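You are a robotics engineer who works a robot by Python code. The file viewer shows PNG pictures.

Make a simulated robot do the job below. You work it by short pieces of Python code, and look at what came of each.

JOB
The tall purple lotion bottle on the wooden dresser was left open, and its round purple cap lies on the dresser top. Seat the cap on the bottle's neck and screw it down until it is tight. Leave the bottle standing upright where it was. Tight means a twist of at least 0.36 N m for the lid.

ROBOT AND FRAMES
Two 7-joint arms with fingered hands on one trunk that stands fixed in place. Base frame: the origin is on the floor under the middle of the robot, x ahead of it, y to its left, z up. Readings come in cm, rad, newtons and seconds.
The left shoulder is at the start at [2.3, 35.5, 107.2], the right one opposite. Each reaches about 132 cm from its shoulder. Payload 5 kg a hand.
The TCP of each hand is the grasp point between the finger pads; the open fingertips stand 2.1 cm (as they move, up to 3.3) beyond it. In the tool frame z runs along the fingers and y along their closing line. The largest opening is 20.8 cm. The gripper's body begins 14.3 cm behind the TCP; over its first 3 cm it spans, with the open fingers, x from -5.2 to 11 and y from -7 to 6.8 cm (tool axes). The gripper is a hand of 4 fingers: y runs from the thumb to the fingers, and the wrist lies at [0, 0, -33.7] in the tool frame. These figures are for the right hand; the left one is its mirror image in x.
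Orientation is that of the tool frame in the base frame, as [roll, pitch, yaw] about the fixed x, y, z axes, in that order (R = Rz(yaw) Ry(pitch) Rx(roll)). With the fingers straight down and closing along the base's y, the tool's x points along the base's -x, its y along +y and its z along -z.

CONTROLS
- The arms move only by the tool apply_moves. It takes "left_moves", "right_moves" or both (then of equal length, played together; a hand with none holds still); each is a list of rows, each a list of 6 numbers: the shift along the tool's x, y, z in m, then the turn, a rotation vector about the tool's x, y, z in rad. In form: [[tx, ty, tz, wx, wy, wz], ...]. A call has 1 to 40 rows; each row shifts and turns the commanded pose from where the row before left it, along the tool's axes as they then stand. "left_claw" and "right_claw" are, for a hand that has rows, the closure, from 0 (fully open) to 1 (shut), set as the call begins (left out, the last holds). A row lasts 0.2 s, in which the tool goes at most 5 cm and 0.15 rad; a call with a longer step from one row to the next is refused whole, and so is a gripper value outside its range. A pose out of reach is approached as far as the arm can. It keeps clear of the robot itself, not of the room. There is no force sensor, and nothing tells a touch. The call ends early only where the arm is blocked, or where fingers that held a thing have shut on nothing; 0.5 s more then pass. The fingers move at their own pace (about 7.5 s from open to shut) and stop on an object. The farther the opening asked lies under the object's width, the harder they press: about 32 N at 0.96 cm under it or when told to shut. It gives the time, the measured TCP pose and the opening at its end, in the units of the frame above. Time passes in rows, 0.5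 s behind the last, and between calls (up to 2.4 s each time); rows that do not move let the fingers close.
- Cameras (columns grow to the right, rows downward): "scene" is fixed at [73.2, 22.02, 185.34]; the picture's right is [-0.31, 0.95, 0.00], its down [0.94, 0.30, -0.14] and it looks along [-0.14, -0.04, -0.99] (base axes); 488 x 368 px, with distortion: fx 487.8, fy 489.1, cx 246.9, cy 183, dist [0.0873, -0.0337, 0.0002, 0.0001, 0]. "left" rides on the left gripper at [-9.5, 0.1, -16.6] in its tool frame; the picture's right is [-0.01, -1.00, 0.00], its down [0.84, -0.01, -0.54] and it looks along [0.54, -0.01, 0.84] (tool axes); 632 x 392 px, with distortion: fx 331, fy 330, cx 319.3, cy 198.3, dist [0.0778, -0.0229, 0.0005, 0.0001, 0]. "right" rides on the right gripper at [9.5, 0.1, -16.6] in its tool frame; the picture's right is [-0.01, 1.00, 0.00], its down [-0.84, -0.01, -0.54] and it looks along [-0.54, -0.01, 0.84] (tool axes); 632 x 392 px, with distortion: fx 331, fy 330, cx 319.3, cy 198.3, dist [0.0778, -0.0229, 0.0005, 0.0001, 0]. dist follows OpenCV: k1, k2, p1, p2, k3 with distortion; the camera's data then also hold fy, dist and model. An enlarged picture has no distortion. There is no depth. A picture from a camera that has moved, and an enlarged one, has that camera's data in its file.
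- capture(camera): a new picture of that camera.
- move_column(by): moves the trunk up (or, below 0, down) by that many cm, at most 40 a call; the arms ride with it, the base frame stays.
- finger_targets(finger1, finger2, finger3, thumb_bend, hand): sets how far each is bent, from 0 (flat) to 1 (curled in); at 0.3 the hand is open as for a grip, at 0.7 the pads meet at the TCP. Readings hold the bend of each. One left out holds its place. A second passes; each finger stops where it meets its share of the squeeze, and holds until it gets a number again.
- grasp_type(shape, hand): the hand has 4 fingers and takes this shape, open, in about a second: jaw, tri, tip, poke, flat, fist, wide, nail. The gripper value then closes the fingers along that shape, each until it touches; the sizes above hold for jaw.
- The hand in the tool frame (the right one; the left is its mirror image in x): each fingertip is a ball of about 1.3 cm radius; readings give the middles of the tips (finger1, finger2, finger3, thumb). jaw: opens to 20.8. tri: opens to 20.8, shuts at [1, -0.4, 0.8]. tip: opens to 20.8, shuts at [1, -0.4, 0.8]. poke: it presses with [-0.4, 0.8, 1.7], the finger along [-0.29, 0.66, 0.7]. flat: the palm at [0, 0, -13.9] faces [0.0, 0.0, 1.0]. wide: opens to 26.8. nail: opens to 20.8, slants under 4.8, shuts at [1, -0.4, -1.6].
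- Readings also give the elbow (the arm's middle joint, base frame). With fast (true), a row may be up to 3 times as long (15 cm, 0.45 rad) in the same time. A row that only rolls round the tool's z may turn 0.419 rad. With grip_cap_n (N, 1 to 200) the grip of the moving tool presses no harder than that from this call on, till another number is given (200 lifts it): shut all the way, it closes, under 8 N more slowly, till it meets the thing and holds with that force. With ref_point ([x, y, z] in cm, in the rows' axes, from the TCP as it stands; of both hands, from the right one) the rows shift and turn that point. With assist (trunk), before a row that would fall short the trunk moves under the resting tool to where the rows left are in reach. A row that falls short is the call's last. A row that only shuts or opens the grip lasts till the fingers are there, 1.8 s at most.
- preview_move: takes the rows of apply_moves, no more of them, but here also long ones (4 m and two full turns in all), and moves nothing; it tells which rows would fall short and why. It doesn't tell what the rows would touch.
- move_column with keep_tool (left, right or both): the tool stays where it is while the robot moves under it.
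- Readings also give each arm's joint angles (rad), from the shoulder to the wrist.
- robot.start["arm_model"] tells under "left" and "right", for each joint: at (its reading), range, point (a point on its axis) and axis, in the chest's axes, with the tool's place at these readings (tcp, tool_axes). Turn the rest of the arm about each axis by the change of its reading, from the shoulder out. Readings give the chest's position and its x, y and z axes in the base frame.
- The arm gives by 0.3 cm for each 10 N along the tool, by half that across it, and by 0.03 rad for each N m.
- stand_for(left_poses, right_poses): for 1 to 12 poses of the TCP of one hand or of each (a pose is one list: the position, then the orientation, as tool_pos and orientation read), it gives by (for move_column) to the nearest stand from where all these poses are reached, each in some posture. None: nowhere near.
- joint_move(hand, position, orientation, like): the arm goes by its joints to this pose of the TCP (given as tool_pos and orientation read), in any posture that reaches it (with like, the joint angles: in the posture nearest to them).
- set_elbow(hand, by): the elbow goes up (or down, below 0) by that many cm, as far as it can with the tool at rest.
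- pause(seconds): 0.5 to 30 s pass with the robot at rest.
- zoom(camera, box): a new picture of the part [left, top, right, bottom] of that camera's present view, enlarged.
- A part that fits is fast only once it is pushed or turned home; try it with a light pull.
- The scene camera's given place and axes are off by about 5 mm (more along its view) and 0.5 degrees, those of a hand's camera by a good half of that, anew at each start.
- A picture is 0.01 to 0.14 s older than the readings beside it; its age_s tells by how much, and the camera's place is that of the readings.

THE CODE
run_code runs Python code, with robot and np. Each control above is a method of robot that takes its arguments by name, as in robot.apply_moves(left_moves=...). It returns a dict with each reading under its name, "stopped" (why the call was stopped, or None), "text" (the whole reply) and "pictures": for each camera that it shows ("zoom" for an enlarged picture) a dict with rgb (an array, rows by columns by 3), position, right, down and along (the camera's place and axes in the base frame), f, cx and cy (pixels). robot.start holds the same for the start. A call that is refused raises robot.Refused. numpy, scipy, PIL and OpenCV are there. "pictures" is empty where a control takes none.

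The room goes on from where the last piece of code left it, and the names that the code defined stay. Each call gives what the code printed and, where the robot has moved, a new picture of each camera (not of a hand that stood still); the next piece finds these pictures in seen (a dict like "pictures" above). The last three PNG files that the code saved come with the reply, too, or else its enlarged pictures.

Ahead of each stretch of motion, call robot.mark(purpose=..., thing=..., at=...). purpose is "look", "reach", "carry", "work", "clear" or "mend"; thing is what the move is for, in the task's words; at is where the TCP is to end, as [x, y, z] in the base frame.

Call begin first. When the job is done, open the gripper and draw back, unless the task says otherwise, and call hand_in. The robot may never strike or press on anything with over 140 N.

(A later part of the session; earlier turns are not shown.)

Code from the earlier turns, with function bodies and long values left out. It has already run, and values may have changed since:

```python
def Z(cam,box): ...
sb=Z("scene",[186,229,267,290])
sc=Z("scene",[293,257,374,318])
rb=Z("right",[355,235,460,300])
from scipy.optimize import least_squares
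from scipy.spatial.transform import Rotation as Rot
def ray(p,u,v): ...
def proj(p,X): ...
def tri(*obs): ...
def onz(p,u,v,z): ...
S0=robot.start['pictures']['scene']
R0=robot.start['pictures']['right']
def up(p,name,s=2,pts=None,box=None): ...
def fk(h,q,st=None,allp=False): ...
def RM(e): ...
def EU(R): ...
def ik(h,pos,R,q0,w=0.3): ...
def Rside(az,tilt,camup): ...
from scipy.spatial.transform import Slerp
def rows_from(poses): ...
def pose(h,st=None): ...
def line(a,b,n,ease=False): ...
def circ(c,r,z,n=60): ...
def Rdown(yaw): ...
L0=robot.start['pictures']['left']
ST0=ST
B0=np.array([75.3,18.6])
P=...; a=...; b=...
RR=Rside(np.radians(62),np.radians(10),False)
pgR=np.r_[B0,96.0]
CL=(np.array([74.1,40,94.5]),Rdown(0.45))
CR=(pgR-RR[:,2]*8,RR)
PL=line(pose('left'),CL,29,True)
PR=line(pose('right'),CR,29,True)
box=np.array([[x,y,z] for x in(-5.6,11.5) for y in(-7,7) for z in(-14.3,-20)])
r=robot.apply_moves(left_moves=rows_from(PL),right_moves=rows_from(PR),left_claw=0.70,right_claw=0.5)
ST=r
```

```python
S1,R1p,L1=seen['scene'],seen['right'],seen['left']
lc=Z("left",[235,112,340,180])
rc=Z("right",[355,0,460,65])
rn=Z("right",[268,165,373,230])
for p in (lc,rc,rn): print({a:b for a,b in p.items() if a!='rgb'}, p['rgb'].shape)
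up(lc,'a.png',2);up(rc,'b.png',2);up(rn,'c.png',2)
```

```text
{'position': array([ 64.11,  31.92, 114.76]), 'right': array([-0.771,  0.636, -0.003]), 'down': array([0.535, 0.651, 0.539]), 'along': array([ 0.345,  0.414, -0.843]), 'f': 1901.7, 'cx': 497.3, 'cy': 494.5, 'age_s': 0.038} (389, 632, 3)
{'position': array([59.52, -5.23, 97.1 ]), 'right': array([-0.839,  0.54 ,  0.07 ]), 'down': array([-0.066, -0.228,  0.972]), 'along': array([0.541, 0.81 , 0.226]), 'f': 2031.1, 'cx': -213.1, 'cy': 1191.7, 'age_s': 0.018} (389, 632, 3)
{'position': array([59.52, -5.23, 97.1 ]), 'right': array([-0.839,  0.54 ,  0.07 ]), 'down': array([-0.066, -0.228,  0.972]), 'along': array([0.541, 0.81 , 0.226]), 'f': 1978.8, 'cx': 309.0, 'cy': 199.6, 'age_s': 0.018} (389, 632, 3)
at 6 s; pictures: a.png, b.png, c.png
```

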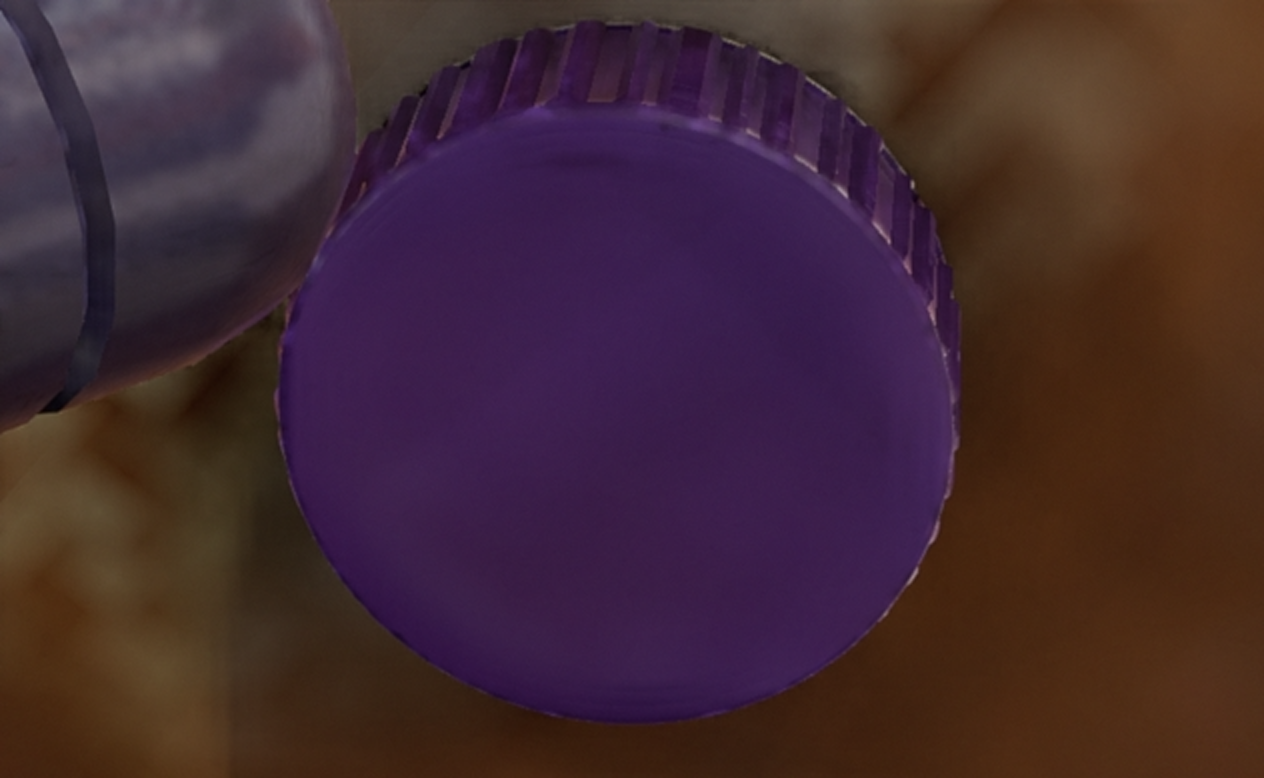

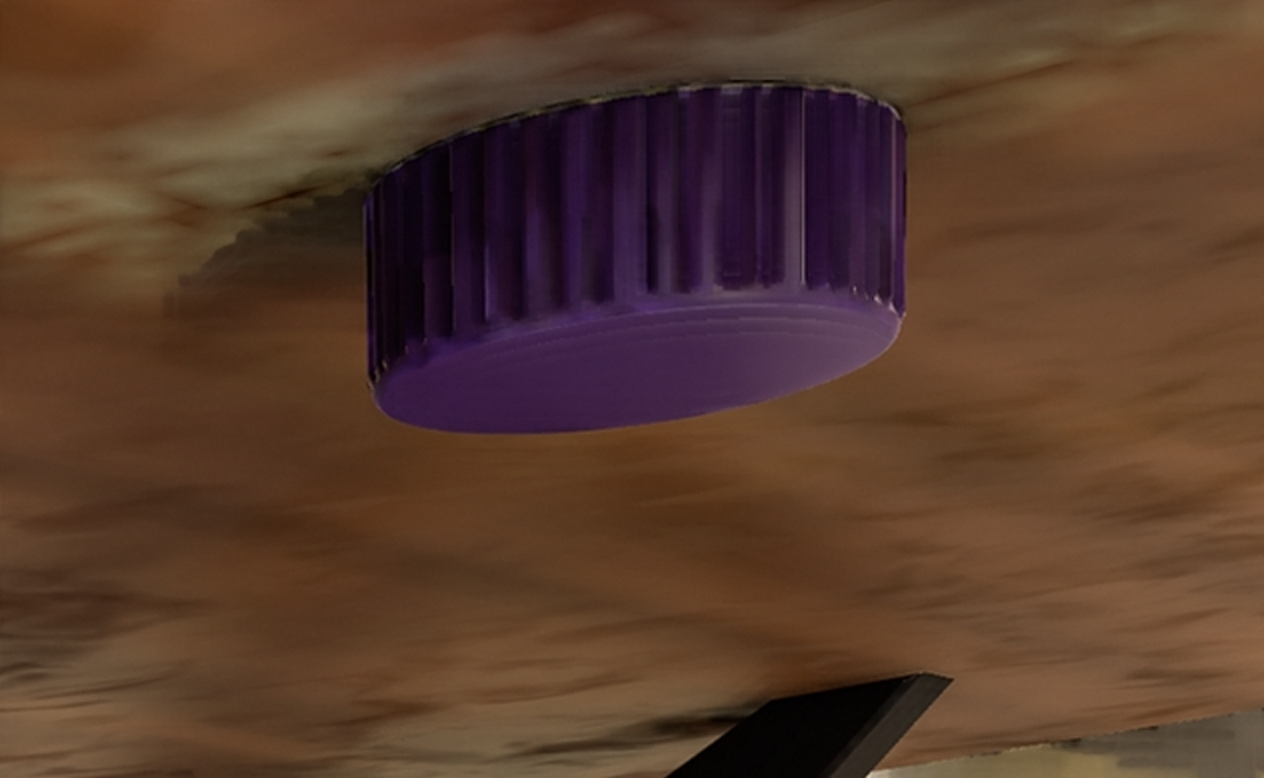

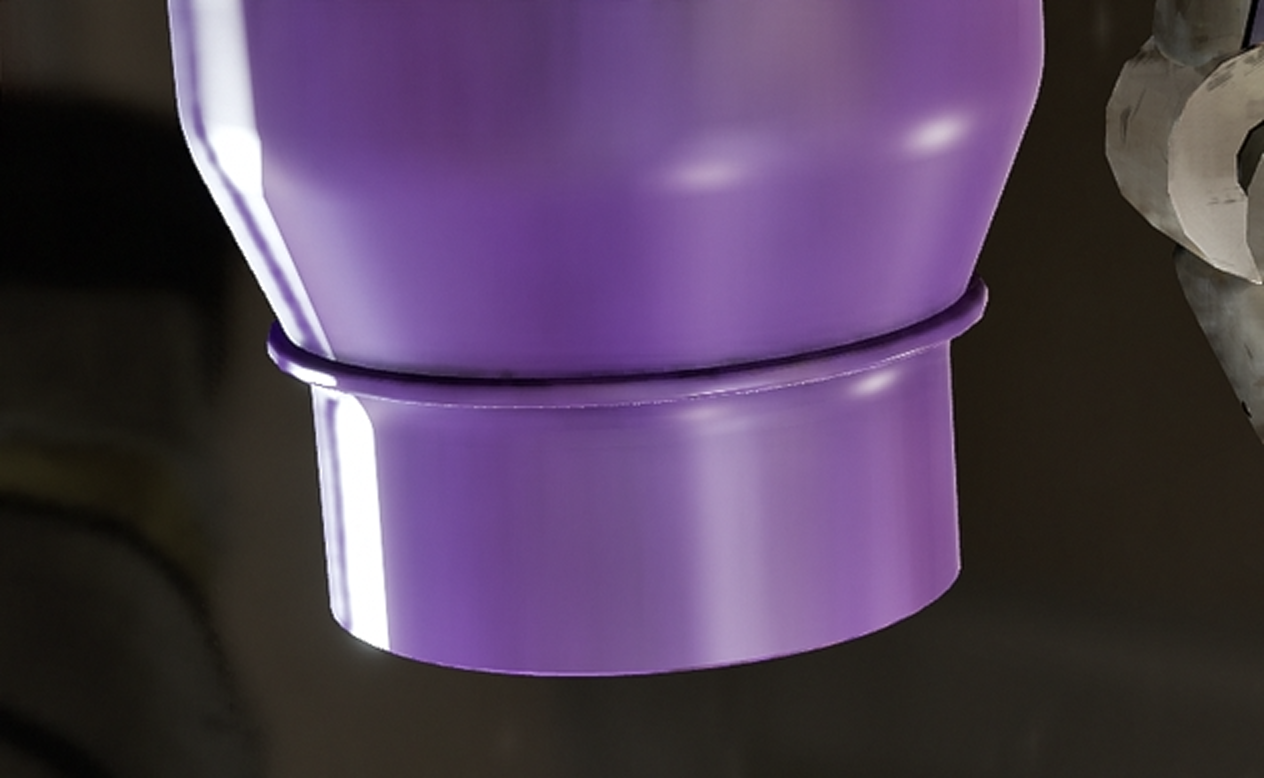

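```python
def h2(l,s=2): return (np.array(l,float)+.5)/s-.5
def cres(p,uv,c,r,z):
    C=circ(c,r,z,720);q=proj(p,C);sc_=np.linalg.norm(np.r_[c[:2],z]-p['position'])/p['f']
    out=[]
    for u in uv:
        i=np.argmin(((q-u)**2).sum(1));t=q[(i+1)%720]-q[i-1];t/=np.linalg.norm(t)
        out.append((t[0]*(u-q[i])[1]-t[1]*(u-q[i])[0])*sc_)
    return np.array(out)
lc_top=h2([(281,400),(300,510),(400,637),(520,707),(640,724),(760,702),(880,620),(940,510),(952,420),(920,295),(830,185),(700,122),(600,108),(480,128),(370,195),(305,290)])
lc_bot=h2([(480,50),(610,22),(720,36),(820,88),(900,170)])
rc_top=h2([(376,400),(420,426),(520,434),(640,425),(760,400),(860,365),(900,325),(850,300),(740,298),(620,310),(500,332),(420,358)])
rc_bot=h2([(368,198),(440,145),(540,112),(640,93),(760,84),(850,92),(900,115)])
sc_top=np.array([(243,97),(325,181),(243,265),(161,181),(302,122),(302,240),(185,240),(185,122)],float)
def f(x): return np.r_[cres(lc,lc_top,x[:2],x[2],x[3]),cres(lc,lc_bot,x[:2],x[2]+.05,x[4]),cres(rc,rc_top,x[:2],x[2],x[3]),cres(rc,rc_bot,x[:2],x[2]+.05,x[4])]
s=least_squares(f,[74.1,40,2.7,87.6,85.4],diff_step=1e-4);print('cap',s.x,np.std(s.fun))
for p,uv in ((lc,lc_top),(sc,sc_top),(rc,rc_top)):
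    s2=least_squares(lambda x:cres(p,uv,x[:2],x[2],s.x[3]),s.x[:3],diff_step=1e-4);print(s2.x,np.std(s2.fun))
rn_top=h2([(333,617),(390,651),(480,671),(590,677),(700,670),(820,648),(910,615),(958,578)])
rb_top=np.array([(214,215),(230,252),(270,274),(315,279),(370,264),(410,232),(426,190),(412,156),(370,133),(320,128),(270,143),(232,174)],float)
sb_top=np.array([(147,180),(237,89),(327,180),(237,270),(173,116),(301,116),(301,244),(173,244)],float)
s=least_squares(lambda x:np.r_[cres(rn,rn_top,x[:2],x[2],x[3]),cres(rb,rb_top,x[:2],x[2],x[3])],[75.3,18.6,2.4,105],diff_step=1e-4);print('rim R',s.x,np.std(s.fun))
s=least_squares(lambda x:np.r_[cres(rn,rn_top,x[:2],x[2],x[3]),cres(rb,rb_top,x[:2],x[2],x[3]),cres(sb,sb_top,x[:2],x[2],x[3])],[75.3,18.6,2.4,105],diff_step=1e-4);print('rim all',s.x,np.std(s.fun))
for p,uv in ((rn,rn_top),(rb,rb_top),(sb,sb_top)):
    s2=least_squares(lambda x:cres(p,uv,x[:2],x[2],s.x[3]),s.x[:3],diff_step=1e-4);print(s2.x,np.std(s2.fun))
cp=robot.capture(camera='right');print(cp['text'])
def tips(h,st=None):
    st=st or ST;p,R=pose(h,st);return p+np.array(st[h+'_fingertips'])@R.T
def balls(p,cs,r=1.3):
    out=[]
    for c in cs:
        d=c-p['position'];d/=np.linalg.norm(d);a=np.cross(d,p['down']);a/=np.linalg.norm(a);b=np.cross(d,a)
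        out+= [c+r*(a*np.cos(t)+b*np.sin(t)) for t in np.linspace(0,2*np.pi,24,endpoint=False)]
    return np.array(out)
al=np.vstack([tips('left'),tips('right')])
up(R1p,'a.png',3,balls(R1p,al),box=(150,0,560,280));up(L1,'b.png',3,balls(L1,tips('left')),box=(150,50,500,280));up(S1,'c.png',4,balls(S1,al),box=(100,140,380,340))
```

```text
cap [74.42  39.563  2.637 87.107 85.25 ] 0.02231494781511478
[74.393 39.57   2.64 ] 0.011933572865732638
[74.101 40.114  2.675] 0.02588191335583683
[74.451 39.561  2.633] 0.01609165328050952
rim R [ 75.384  18.553   2.367 105.149] 0.039463176849034505
rim all [ 75.265  18.699   2.399 105.145] 0.16473025663678556
[75.297 18.592  2.353] 0.010361592013609913
[75.418 18.537  2.372] 0.019257078223726312
[75.037 18.936  2.42 ] 0.009682088599348604
taken
at 6 s; pictures: a.png, b.png, c.png
```

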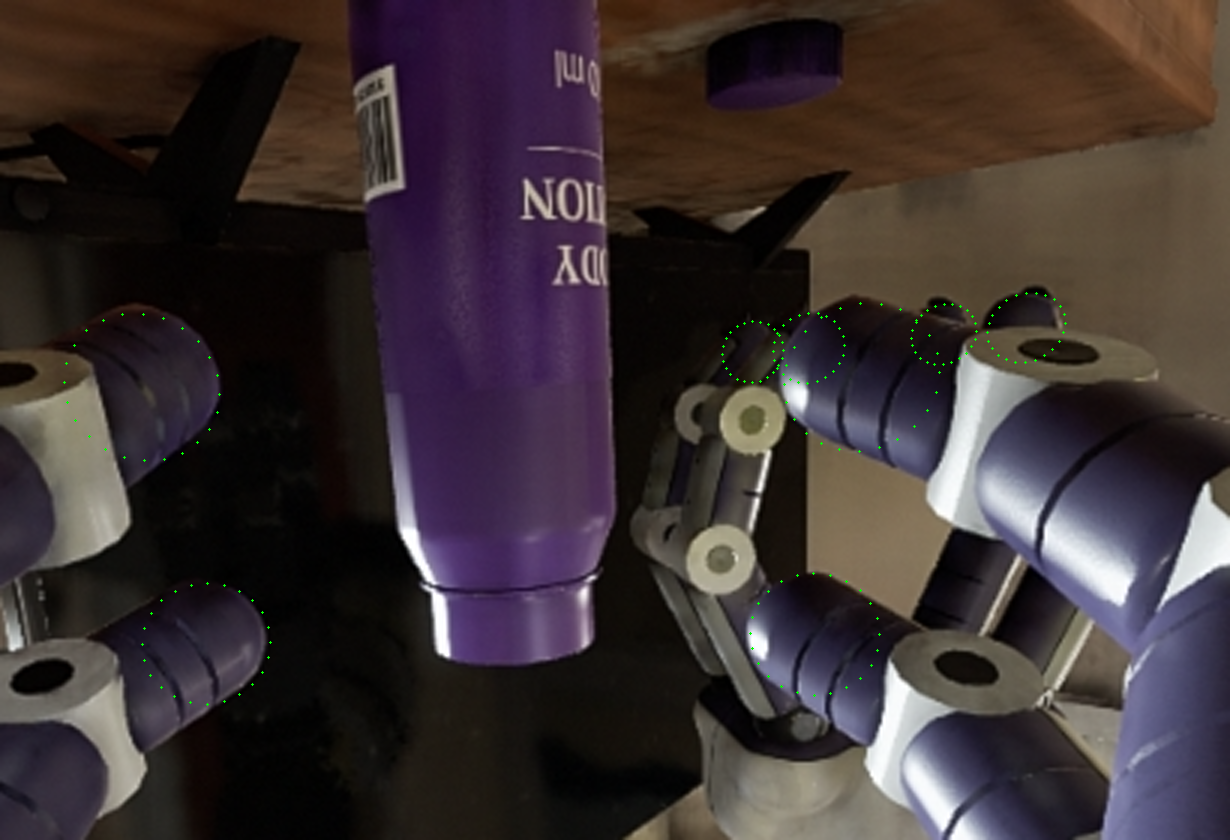

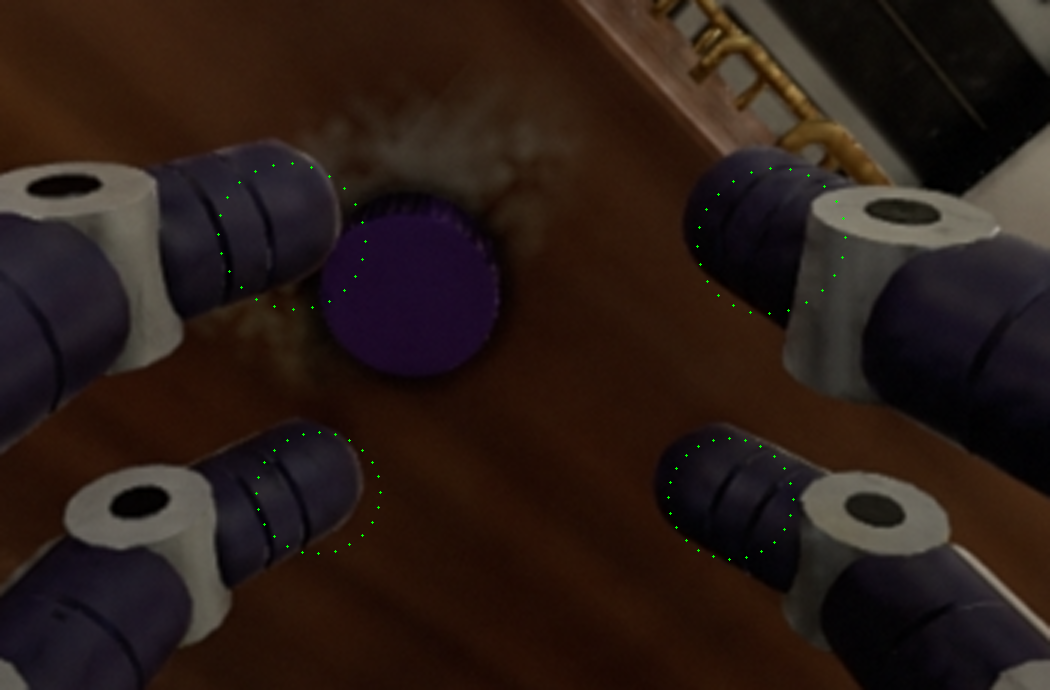

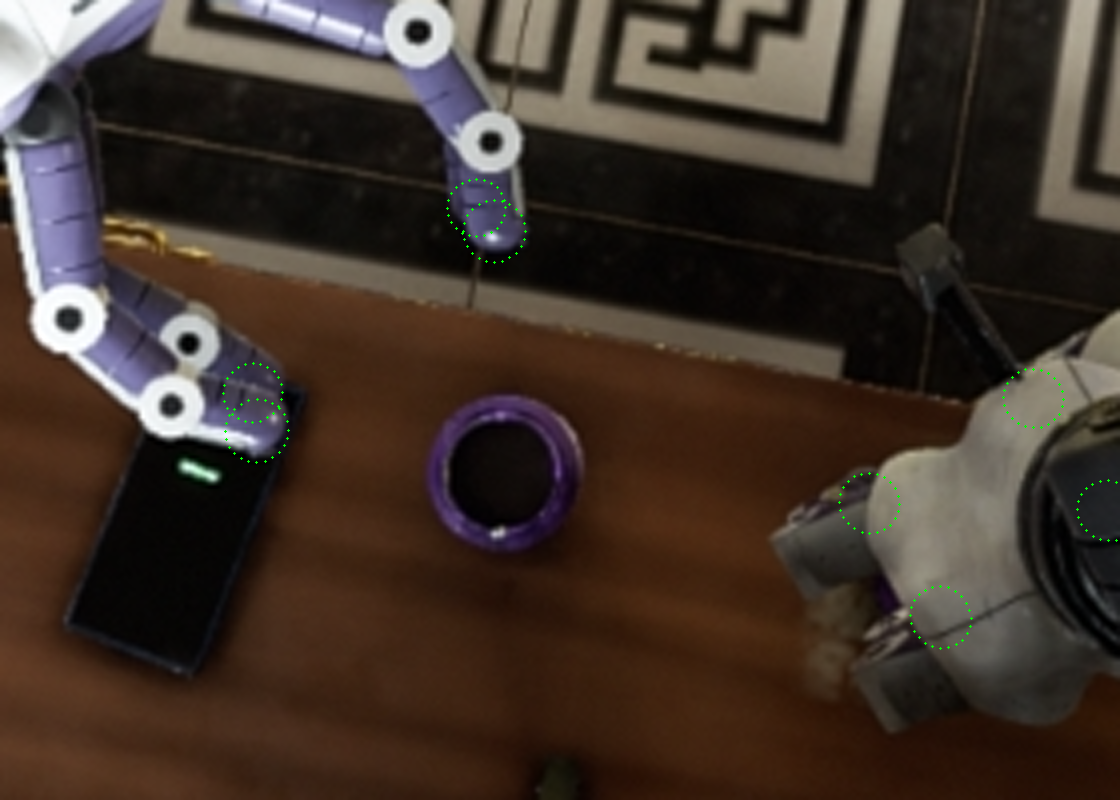

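```python
la=Z("left",[200,88,440,238])
ra=Z("right",[160,80,470,272])
up(la,'a.png',2,balls(la,tips('left')));up(ra,'b.png',2,balls(ra,np.vstack([tips('left'),tips('right')])))
up(L0,'c.png',2,balls(L0,tips('left',ST0)))
```

```text
at 6 s; pictures: a.png, b.png, c.png
```

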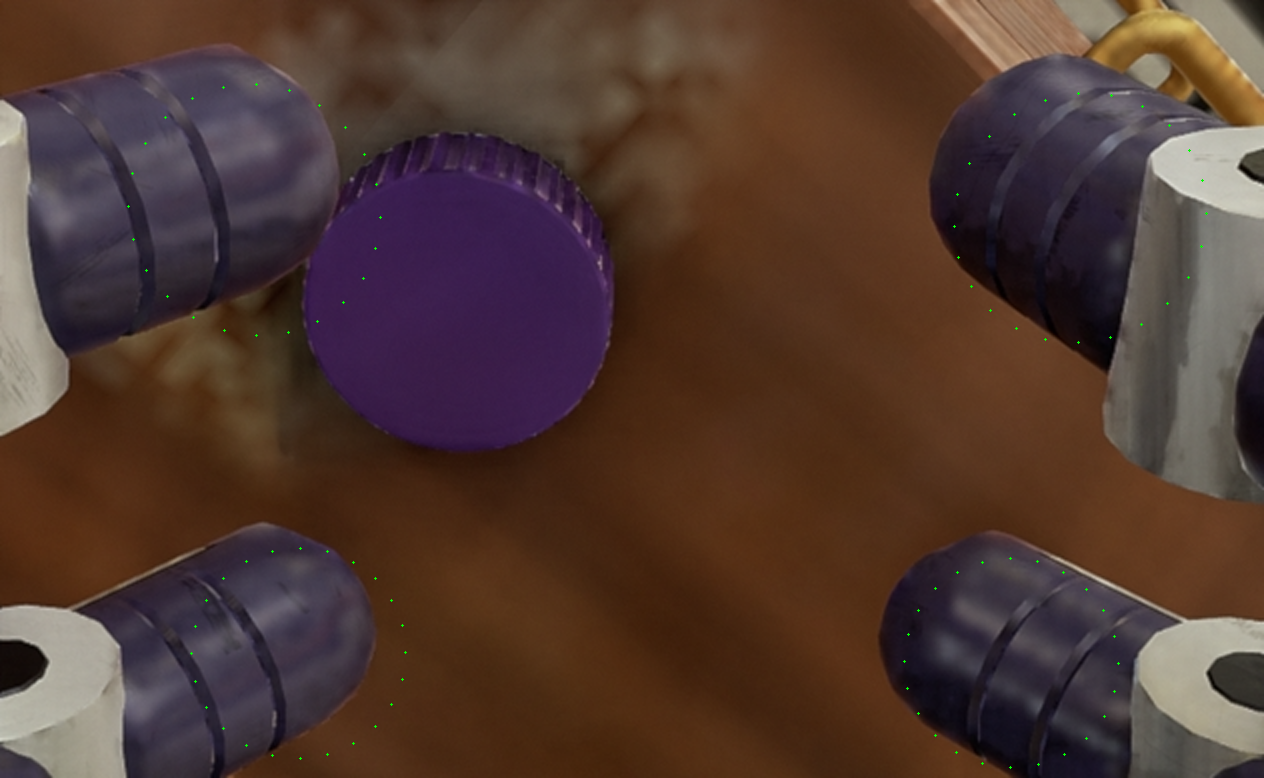

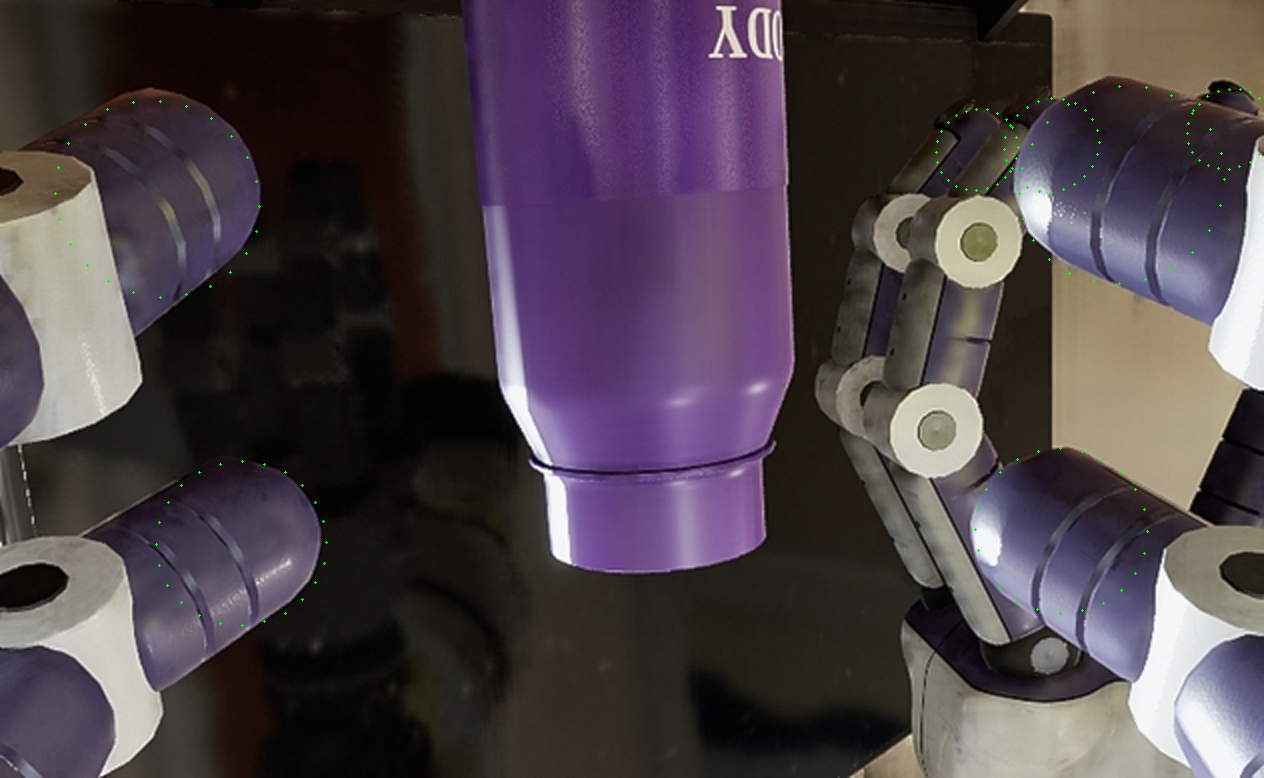

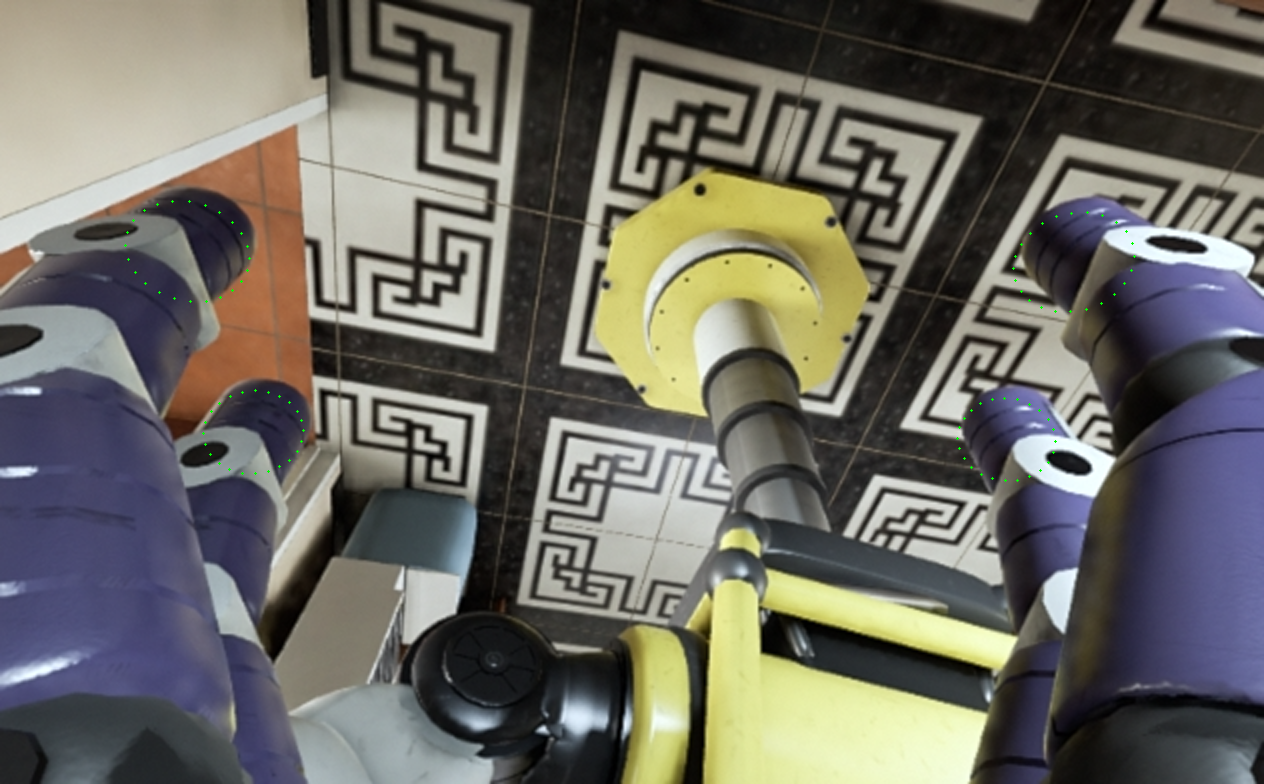

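```python
print(cp.keys())
def camR(p):
    M=np.c_[p['right'],p['down'],p['along']];u,_,v=np.linalg.svd(M);return u@v
MNT={}
for h,p in (('left',L0),('right',R0)):
    t,R=pose(h,ST0);MNT[h]=(R.T@(p['position']-t),R.T@camR(p));print(MNT[h])
def toolfrom(h,p):
    R=camR(p)@MNT[h][1].T;return p['position']-R@MNT[h][0],R
for h,p in (('left',L1),('left',la),('left',lc),('right',R1p),('right',ra)):
    t,R=toolfrom(h,p);print(h,t,EU(R))
def tipsp(h,p,st=None):
    st=st or ST;t,R=toolfrom(h,p);return t+np.array(st[h+'_fingertips'])@R.T
up(la,'a.png',2,balls(la,tipsp('left',la)));up(ra,'b.png',2,balls(ra,np.vstack([tipsp('left',la),tipsp('right',ra)])))
up(R0,'c.png',2,balls(R0,tips('right',ST0)))
```

```text
dict_keys(['stopped', 'text', 'taken', 'pictures'])
(array([ -9.553,  -0.094, -16.51 ]), array([[-0.015,  0.843,  0.538],
       [-1.   , -0.013, -0.007],
       [ 0.001, -0.538,  0.843]]))
(array([  9.226,   0.059, -16.699]), array([[-0.011, -0.844, -0.536],
       [ 1.   , -0.009, -0.007],
       [ 0.001, -0.536,  0.844]]))
left [70.402 39.123 98.256] [ 3.14  -0.001  0.866]
left [70.402 39.123 98.256] [ 3.14  -0.001  0.866]
left [70.402 39.123 98.256] [ 3.14  -0.001  0.866]
right [ 69.84   10.498 100.276] [ 2.962  1.229 -2.308]
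right [ 69.84   10.498 100.276] [ 2.962  1.229 -2.308]
at 6 s; pictures: a.png, b.png, c.png
```

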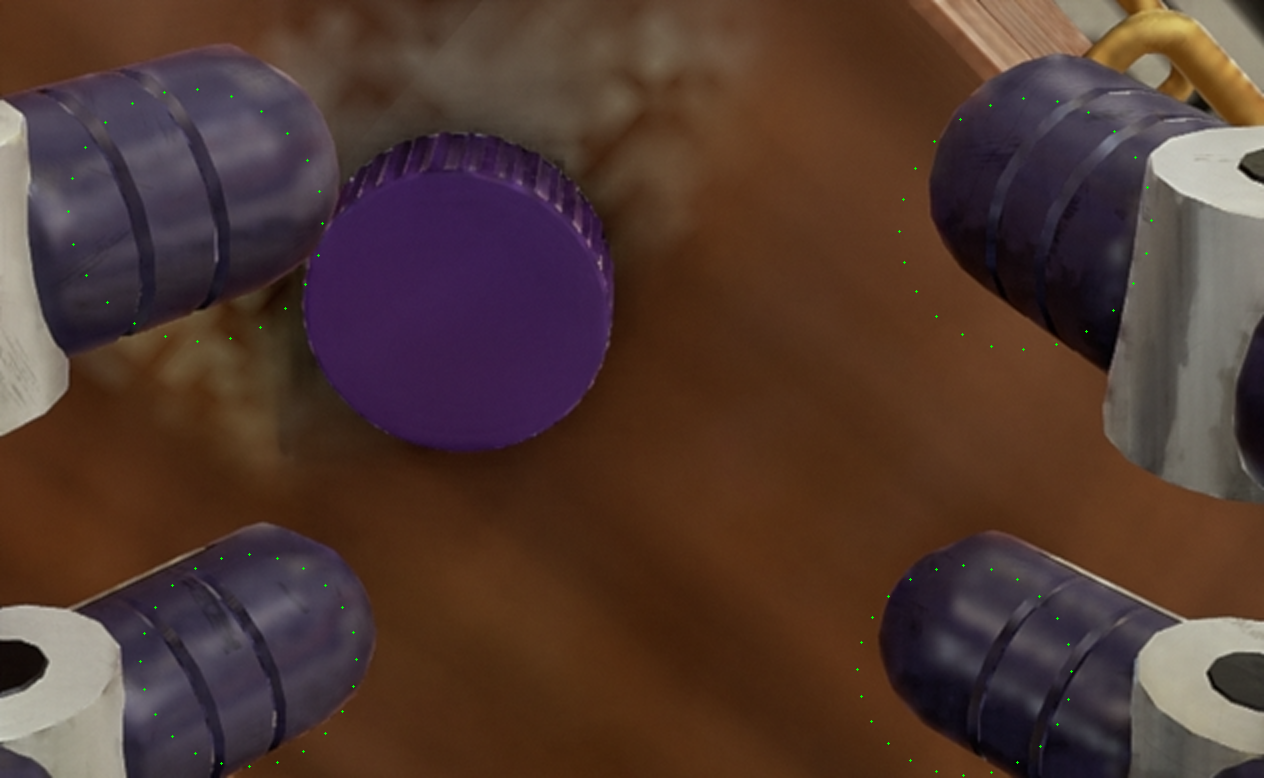

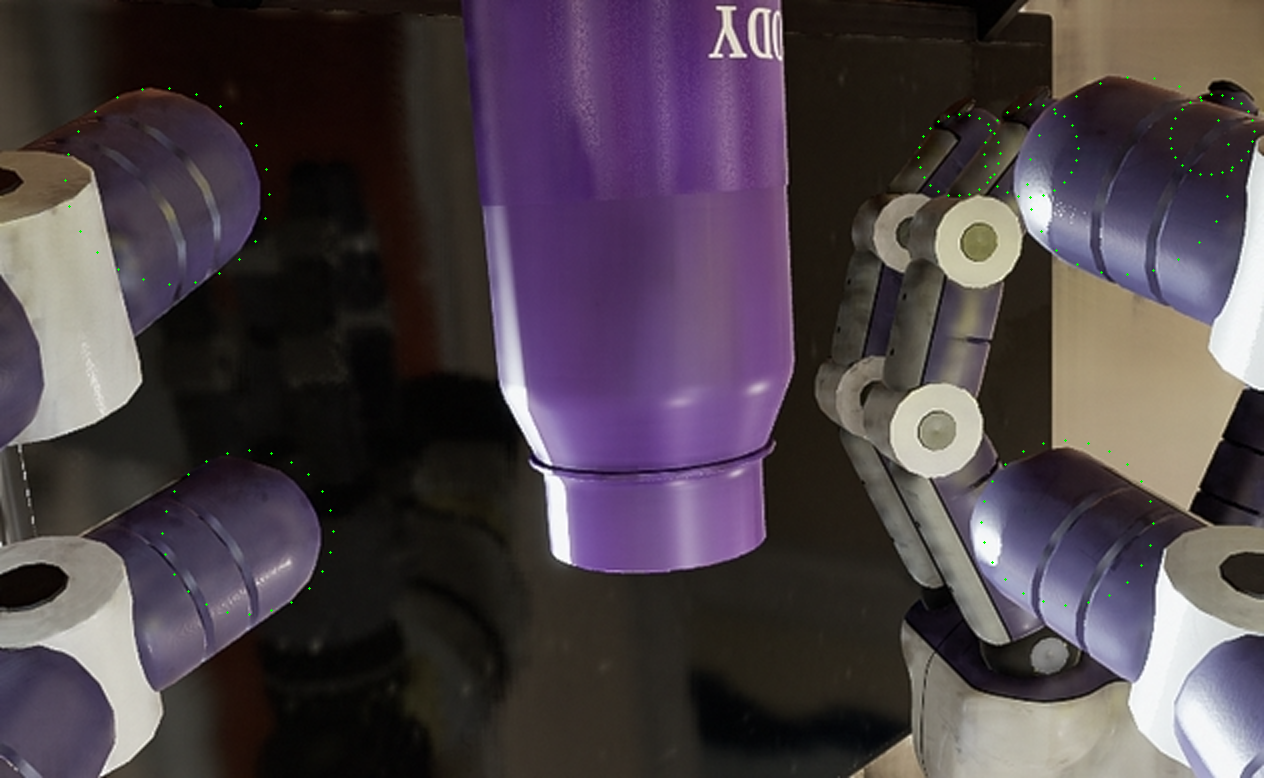

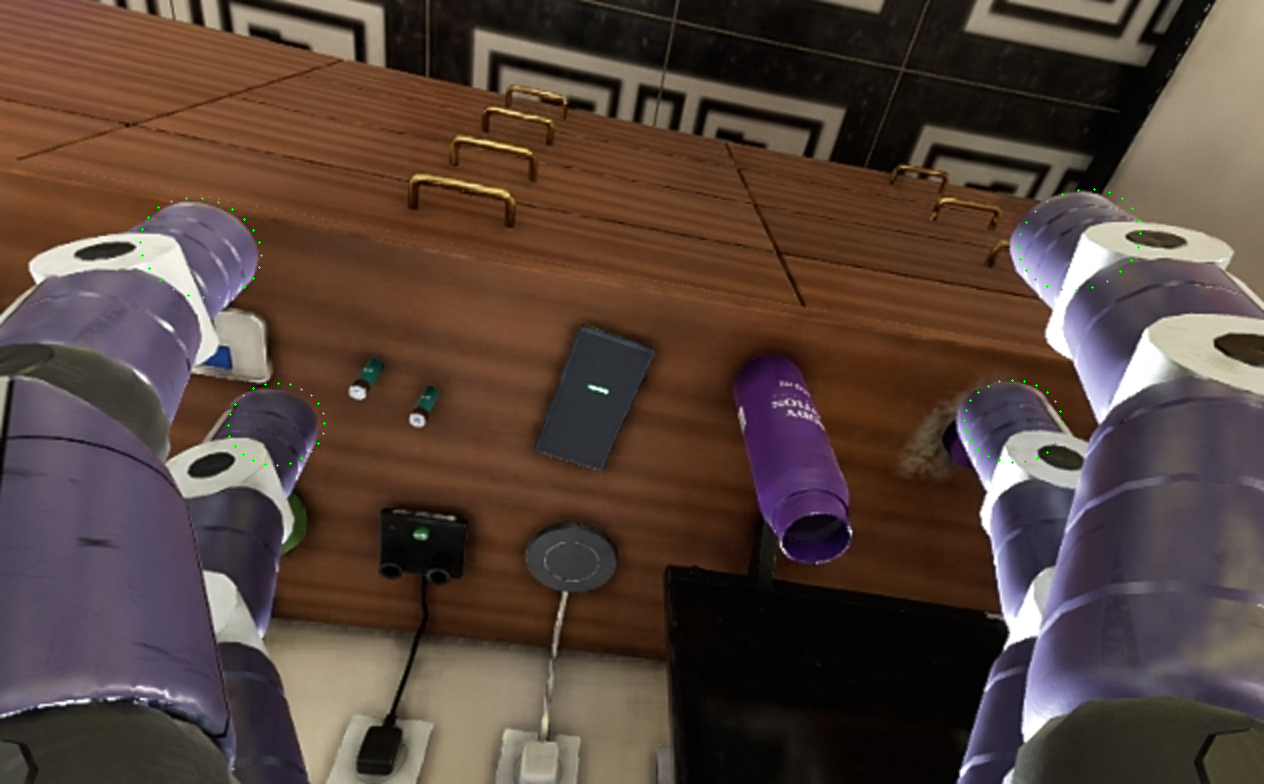

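```python
MNT['left']=(np.array([-9.5,0.1,-16.6]),MNT['left'][1]);MNT['right']=(np.array([9.5,0.1,-16.6]),MNT['right'][1])
print(PL[24][0],EU(PL[24][1]),toolfrom('left',la)[0],PR[24][0],toolfrom('right',ra)[0])
def ez(n): 
    s=np.linspace(0,1,n+1);return 0.5*s+0.25*(1-np.cos(np.pi*s))
def bez(P,s):
    P=[np.array(p,float) for p in P]
    while len(P)>1: P=[a+(b-a)*s for a,b in zip(P[:-1],P[1:])]
    return P[0]
def go(PL=None,PR=None,show=True,**kw):
    global ST,CL,CR
    a={}
    if PL is not None: a['left_moves']=rows_from(PL)
    if PR is not None: a['right_moves']=rows_from(PR)
    t=robot.preview_move(**a)['text']
    if 'every row is in reach' not in t: print('NOT RUN',t);raise RuntimeError('out of reach')
    ST=robot.apply_moves(**a,**kw)
    if PL is not None: CL=PL[-1]
    if PR is not None: CR=PR[-1]
    if show or ST['stopped']: print(ST['text'])
    return ST
B0=np.array([75.35,18.57]);CAP=np.array([74.45,39.65])
RR=Rside(np.radians(62),np.radians(5),False)
pgR=np.r_[B0,96.2]-RR[:,2]*0.6
n=18;ss=ez(n)
p0=np.array([70.2,39.3,98.15])
PL2=[(bez([p0,np.r_[CAP,94.5],np.r_[CAP,91.0]],s),Rdown(0.866+2.05*s)) for s in ss]
sl=Slerp([0,1],Rot.from_matrix([PR[24][1],RR]))
PR2=[(bez([PR[24][0],pgR-RR[:,2]*4.5,pgR],s),sl(min(s,1)).as_matrix()) for s in ss]
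robot.mark(purpose="reach",thing="the purple cap (left hand) and the lotion bottle (right hand)",at=[74.45,39.65,91.0])
go(PL2,PR2,left_claw=0.76);print(CL[0],CR[0])
```

```text
[70.376 39.629 97.693] [ 3.142 -0.     0.819] [70.22  39.208 98.166] [ 69.83   10.215 100.326] [ 69.888  10.465 100.564]
time: 10.0
left_tool_pos: [74.17, 39.87, 90.8]
left_orientation: [3.138, 0.004, 2.918]
left_width: 4.89
left_shape: jaw
left_bend: [0.6, 0.6, 0.61, 0.61]
left_fingertips: [[-2.86, 3.76, 0.86], [2.88, 3.86, 0.84], [2.91, -3.71, 0.81], [-2.8, -3.74, 0.93]]
left_joint angles: [-0.908, 2.423, 0.949, 1.592, -1.101, 1.417, -1.108]
left_elbow: [35.55, 66.79, 129.78]
right_tool_pos: [74.98, 18.13, 96.35]
right_orientation: [3.129, 1.478, -2.074]
right_width: 10.4
right_shape: jaw
right_bend: [0.5, 0.5, 0.5, 0.5]
right_fingertips: [[2.83, 6.41, 0.86], [-2.86, 6.48, 0.94], [-2.94, -6.48, 0.98], [2.84, -6.54, 0.83]]
right_joint angles: [1.148, 0.466, -1.218, 1.923, -2.55, 0.44, 2.206]
right_elbow: [45.69, -55.52, 88.56]
left joints allow a turn about the tool's z of: [1.92, -4.189]
right joints allow a turn about the tool's z of: [1.92, -5.585]
trunk travel left (down, up): [-45.0, 17.1]
chest position: [0.29, 0.1, 107.18]
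chest axes: [[0.9999, 0.0, -0.0123], [0.0, 1.0, -0.0001], [0.0123, 0.0001, 0.9999]]
[74.45 39.65 91.  ] [75.069 18.042 96.252]
at 10 s; pictures: scene, right, left
```

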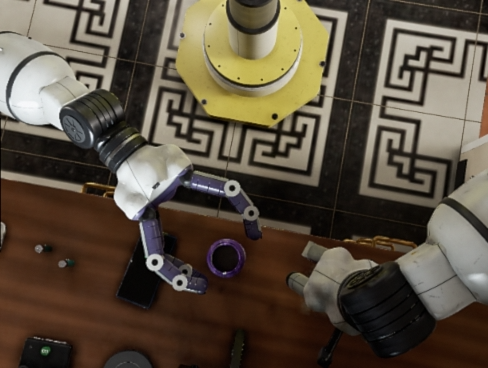

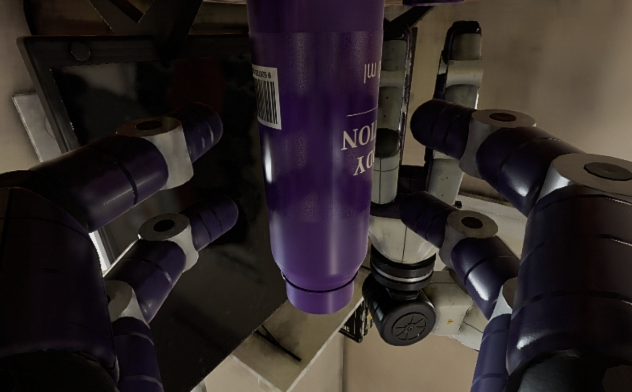

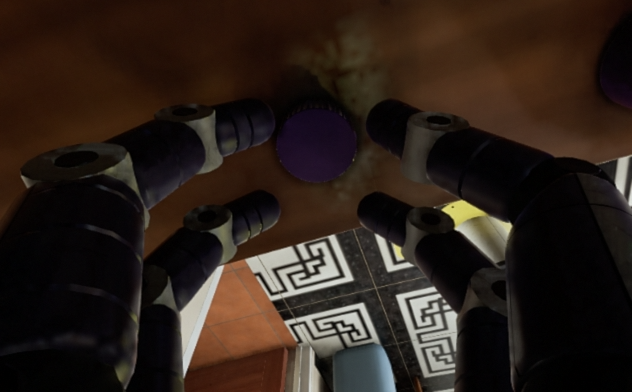

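```python
ST2=ST;S2,R2p,L2=seen['scene'],seen['right'],seen['left']
def br(p,g=0.55):
    q=dict(p);q['rgb']=(255*(p['rgb']/255.)**g).astype(np.uint8);return q
print(toolfrom('left',L2)[0],fk('left',ST['left_joint angles'])[0],toolfrom('right',R2p)[0],fk('right',ST['right_joint angles'])[0])
lc2=Z("left",[240,90,400,190]);rn2=Z("right",[255,240,385,320])
up(br(lc2),'a.png',2,np.vstack([circ(CAP,2.64,87.1),circ(CAP,2.69,85.25)]));up(br(rn2),'b.png',2,circ(B0,2.36,105.15));up(br(R2p),'c.png',2,np.vstack([balls(R2p,tips('left')),circ(CAP,2.64,87.1)]))
```

```text
[74.263 39.825 90.845] [74.244 39.932 90.812] [75.095 18.231 96.44 ] [75.006 18.211 96.261]
at 10 s; pictures: a.png, b.png, c.png
```

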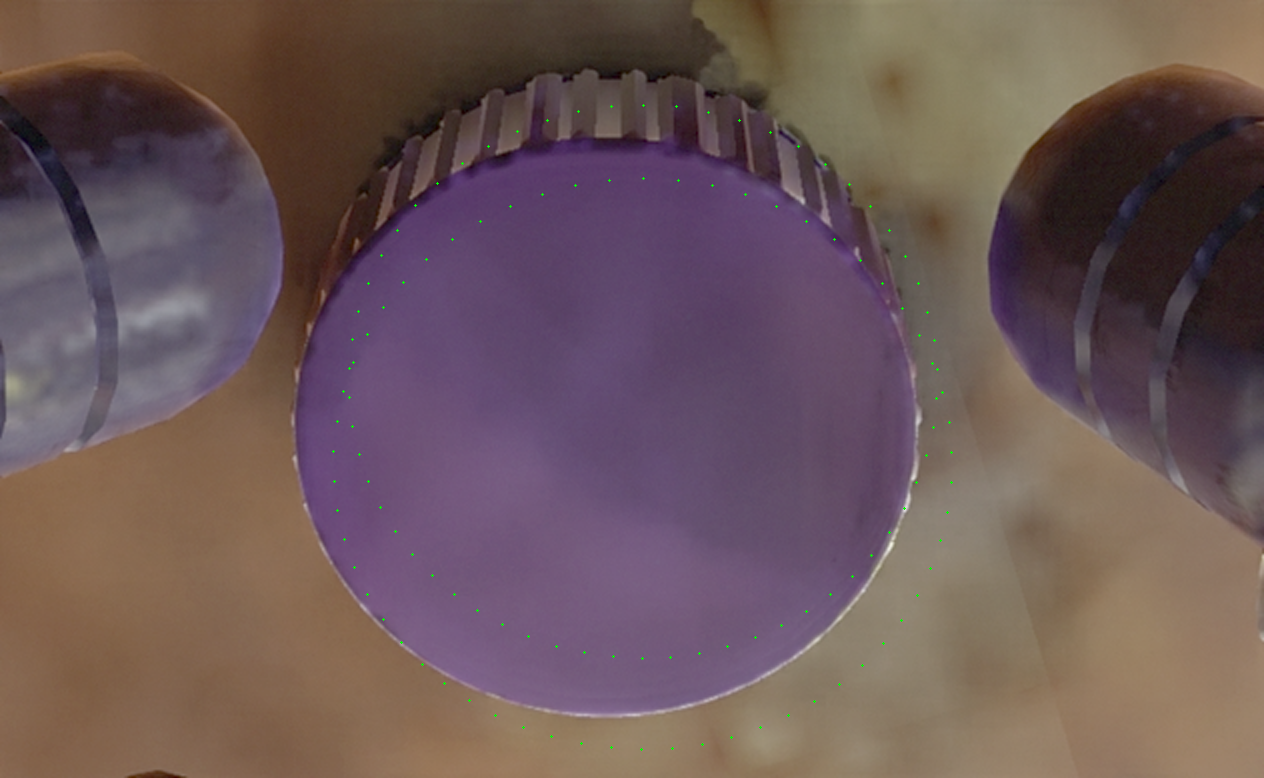

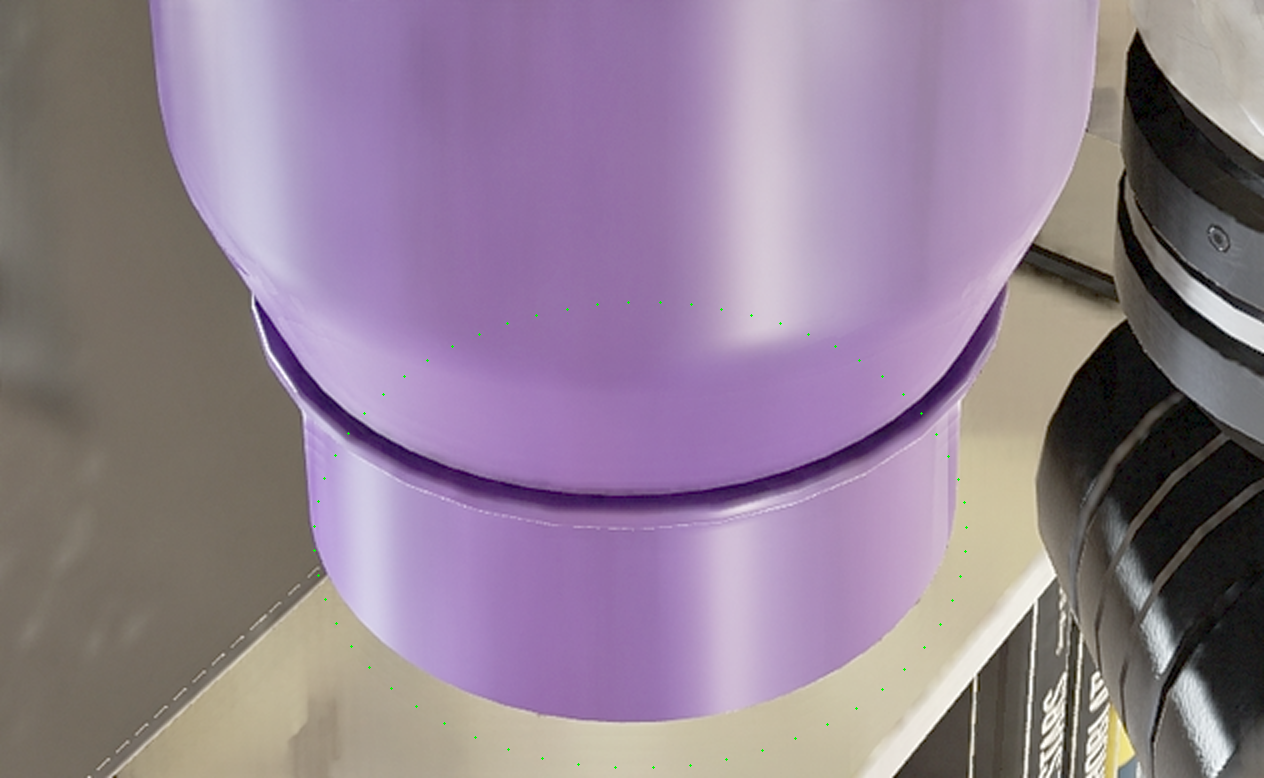

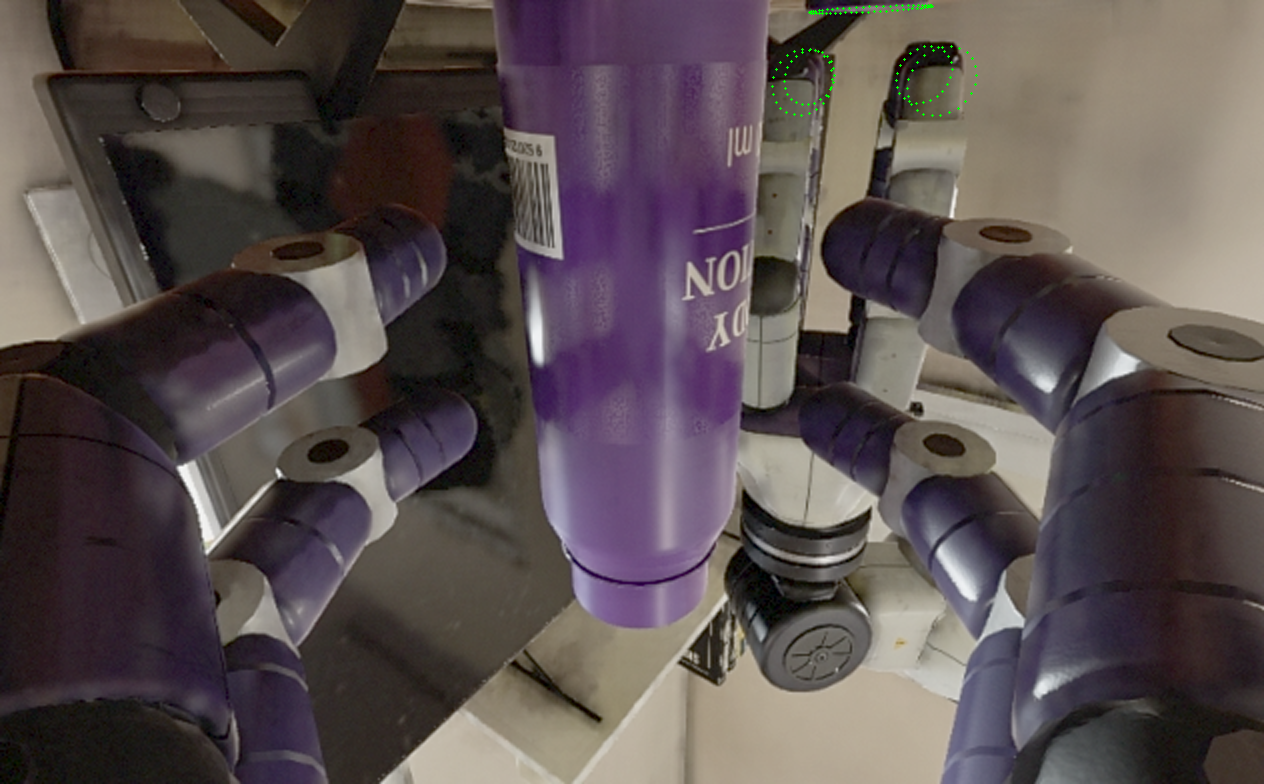

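```python
lc2_top=h2([(295,420),(315,535),(400,640),(500,698),(615,715),(740,692),(850,608),(905,510),(916,420),(890,305),(810,210),(700,152),(610,140),(500,158),(400,212),(325,305)])
lc2_bot=h2([(415,138),(492,90),(587,70),(635,70),(730,95),(800,140)])
rn2_top=h2([(318,550),(360,620),(440,680),(540,713),(640,722),(750,707),(850,665),(915,605),(950,535)])
la_b=[h2(x) for x in ([(290,75),(322,115),(338,175),(330,225),(305,262)],[(330,552),(360,582),(376,630),(365,675),(335,712)],[(925,557),(893,592),(879,640),(890,685),(920,718)],[(985,85),(945,130),(930,185),(938,230),(970,275)])]
la_t=np.array([[-2.88,4.39,.82],[2.88,4.39,.82],[2.88,-4.39,.82],[-2.88,-4.39,.82]])
ra_b=[h2(x) for x in ([(1065,97),(1030,135),(1014,180),(1022,222),(1050,252)],[(1012,463),(983,492),(971,530),(982,570),(1008,597)],[(275,468),(305,495),(321,537),(312,580),(285,608)],[(205,105),(240,138),(260,185),(252,230),(225,265)])]
ra_t=np.array([[2.88,6.48,.87],[-2.88,6.48,.87],[-2.88,-6.48,.87],[2.88,-6.48,.87]])
def adj(p,*ds):
    q=dict(p);R=camR(p);t=np.array(p['position'],float)
    for d in ds: t=t+R@d[:3];R=R@Rot.from_rotvec(d[3:]).as_matrix()
    q['position']=t;q['right'],q['down'],q['along']=R.T;return q
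def intool(h,p):
    q=dict(p);q['position']=MNT[h][0];q['right'],q['down'],q['along']=MNT[h][1].T;return q
def bres(p,uvs,cs,r):
    return np.array([np.linalg.norm(np.cross(c-ray(p,*u)[0],ray(p,*u)[1]))-r for uv,c in zip(uvs,cs) for u in uv])
def unpack(x): return x[:6],x[6:12],x[12:18],x[18:48].reshape(5,6),x[48:53],x[53:57],x[57]
sm=np.array([.3]*3+[.005]*3);sp=np.array([.07]*3+[.002]*3)
def F(x):
    mL,mR,mS,e,c,b,rbal=unpack(x)
    a1,a2=adj(lc,mL,e[0]),adj(lc2,mL,e[1]);r0=adj(rb,mR,e[2]);r1,r1n=adj(rc,mR,e[3]),adj(rn,mR,e[3]);r2=adj(rn2,mR,e[4])
    o=[cres(a1,lc_top,c,c[2],c[3]),cres(a1,lc_bot,c,c[2]+.06,c[4]),cres(a2,lc2_top,c,c[2],c[3]),cres(a2,lc2_bot,c,c[2]+.06,c[4]),cres(r1,rc_top,c,c[2],c[3]),cres(r1,rc_bot,c,c[2]+.06,c[4]),cres(adj(sc,mS),sc_top,c,c[2],c[3])*.5,
       cres(r0,rb_top,b,b[2],b[3]),cres(r1n,rn_top,b,b[2],b[3]),cres(r2,rn2_top,b,b[2],b[3]),cres(adj(sb,mS),sb_top,b,b[2],b[3])*.5,
       bres(adj(intool('left',la),mL),la_b,la_t,rbal)*.5,bres(adj(intool('right',ra),mR),ra_b,ra_t,rbal)*.5]
    return np.r_[np.concatenate(o)/.03,mL/sm,mR/sm,mS/np.array([.5,.5,.8,.009,.009,.009]),(e/sp).ravel(),(rbal-1.3)/.05]
x0=np.r_[np.zeros(48),74.4,39.6,2.64,87.1,85.25,75.35,18.57,2.36,105.1,1.3]
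def jac(F,x,h=1e-4):
    f0=F(x);return np.array([(F(x+h*np.eye(len(x))[i])-f0)/h for i in range(len(x))]).T
x=x0.copy()
for it in range(5):
    J=jac(F,x);x=x-np.linalg.lstsq(J,F(x),rcond=None)[0]
sd=np.sqrt(np.diag(np.linalg.inv(J.T@J)))
for n_,a,b in zip('mL mR mS e cap rim rball'.split(),unpack(x),unpack(sd)): print(n_,a,'+-',b if n_!='e' else '')
print((F(x)**2).sum(),len(F(x)))
mL,mR,mS,_,capX,rimX,_=unpack(x)
```

```text
mL [-0.15   0.36   0.179  0.004  0.005  0.003] +- [0.082 0.079 0.094 0.004 0.004 0.003]
mR [ 0.117  0.233 -0.039  0.002  0.001  0.001] +- [0.063 0.056 0.081 0.002 0.003 0.002]
mS [-0.213  0.157  0.734 -0.004 -0.001 -0.003] +- [0.361 0.382 0.404 0.005 0.004 0.005]
e [[ 0.067 -0.001 -0.017  0.     0.002  0.   ]
 [ 0.051 -0.017 -0.035  0.001  0.001  0.   ]
 [ 0.043 -0.001 -0.02  -0.001  0.002 -0.   ]
 [-0.048 -0.051  0.017  0.002 -0.002 -0.001]
 [-0.009  0.008 -0.005 -0.    -0.    -0.   ]] +- 
cap [74.497 39.902  2.641 87.02  85.151] +- [0.058 0.065 0.011 0.089 0.091]
rim [ 75.413  18.855   2.375 105.312] +- [0.064 0.075 0.01  0.068]
rball 1.2755375555585153 +- 0.013732547927597065
50.721667134367564 196
at 10 s; pictures: none, as the robot has not moved
```

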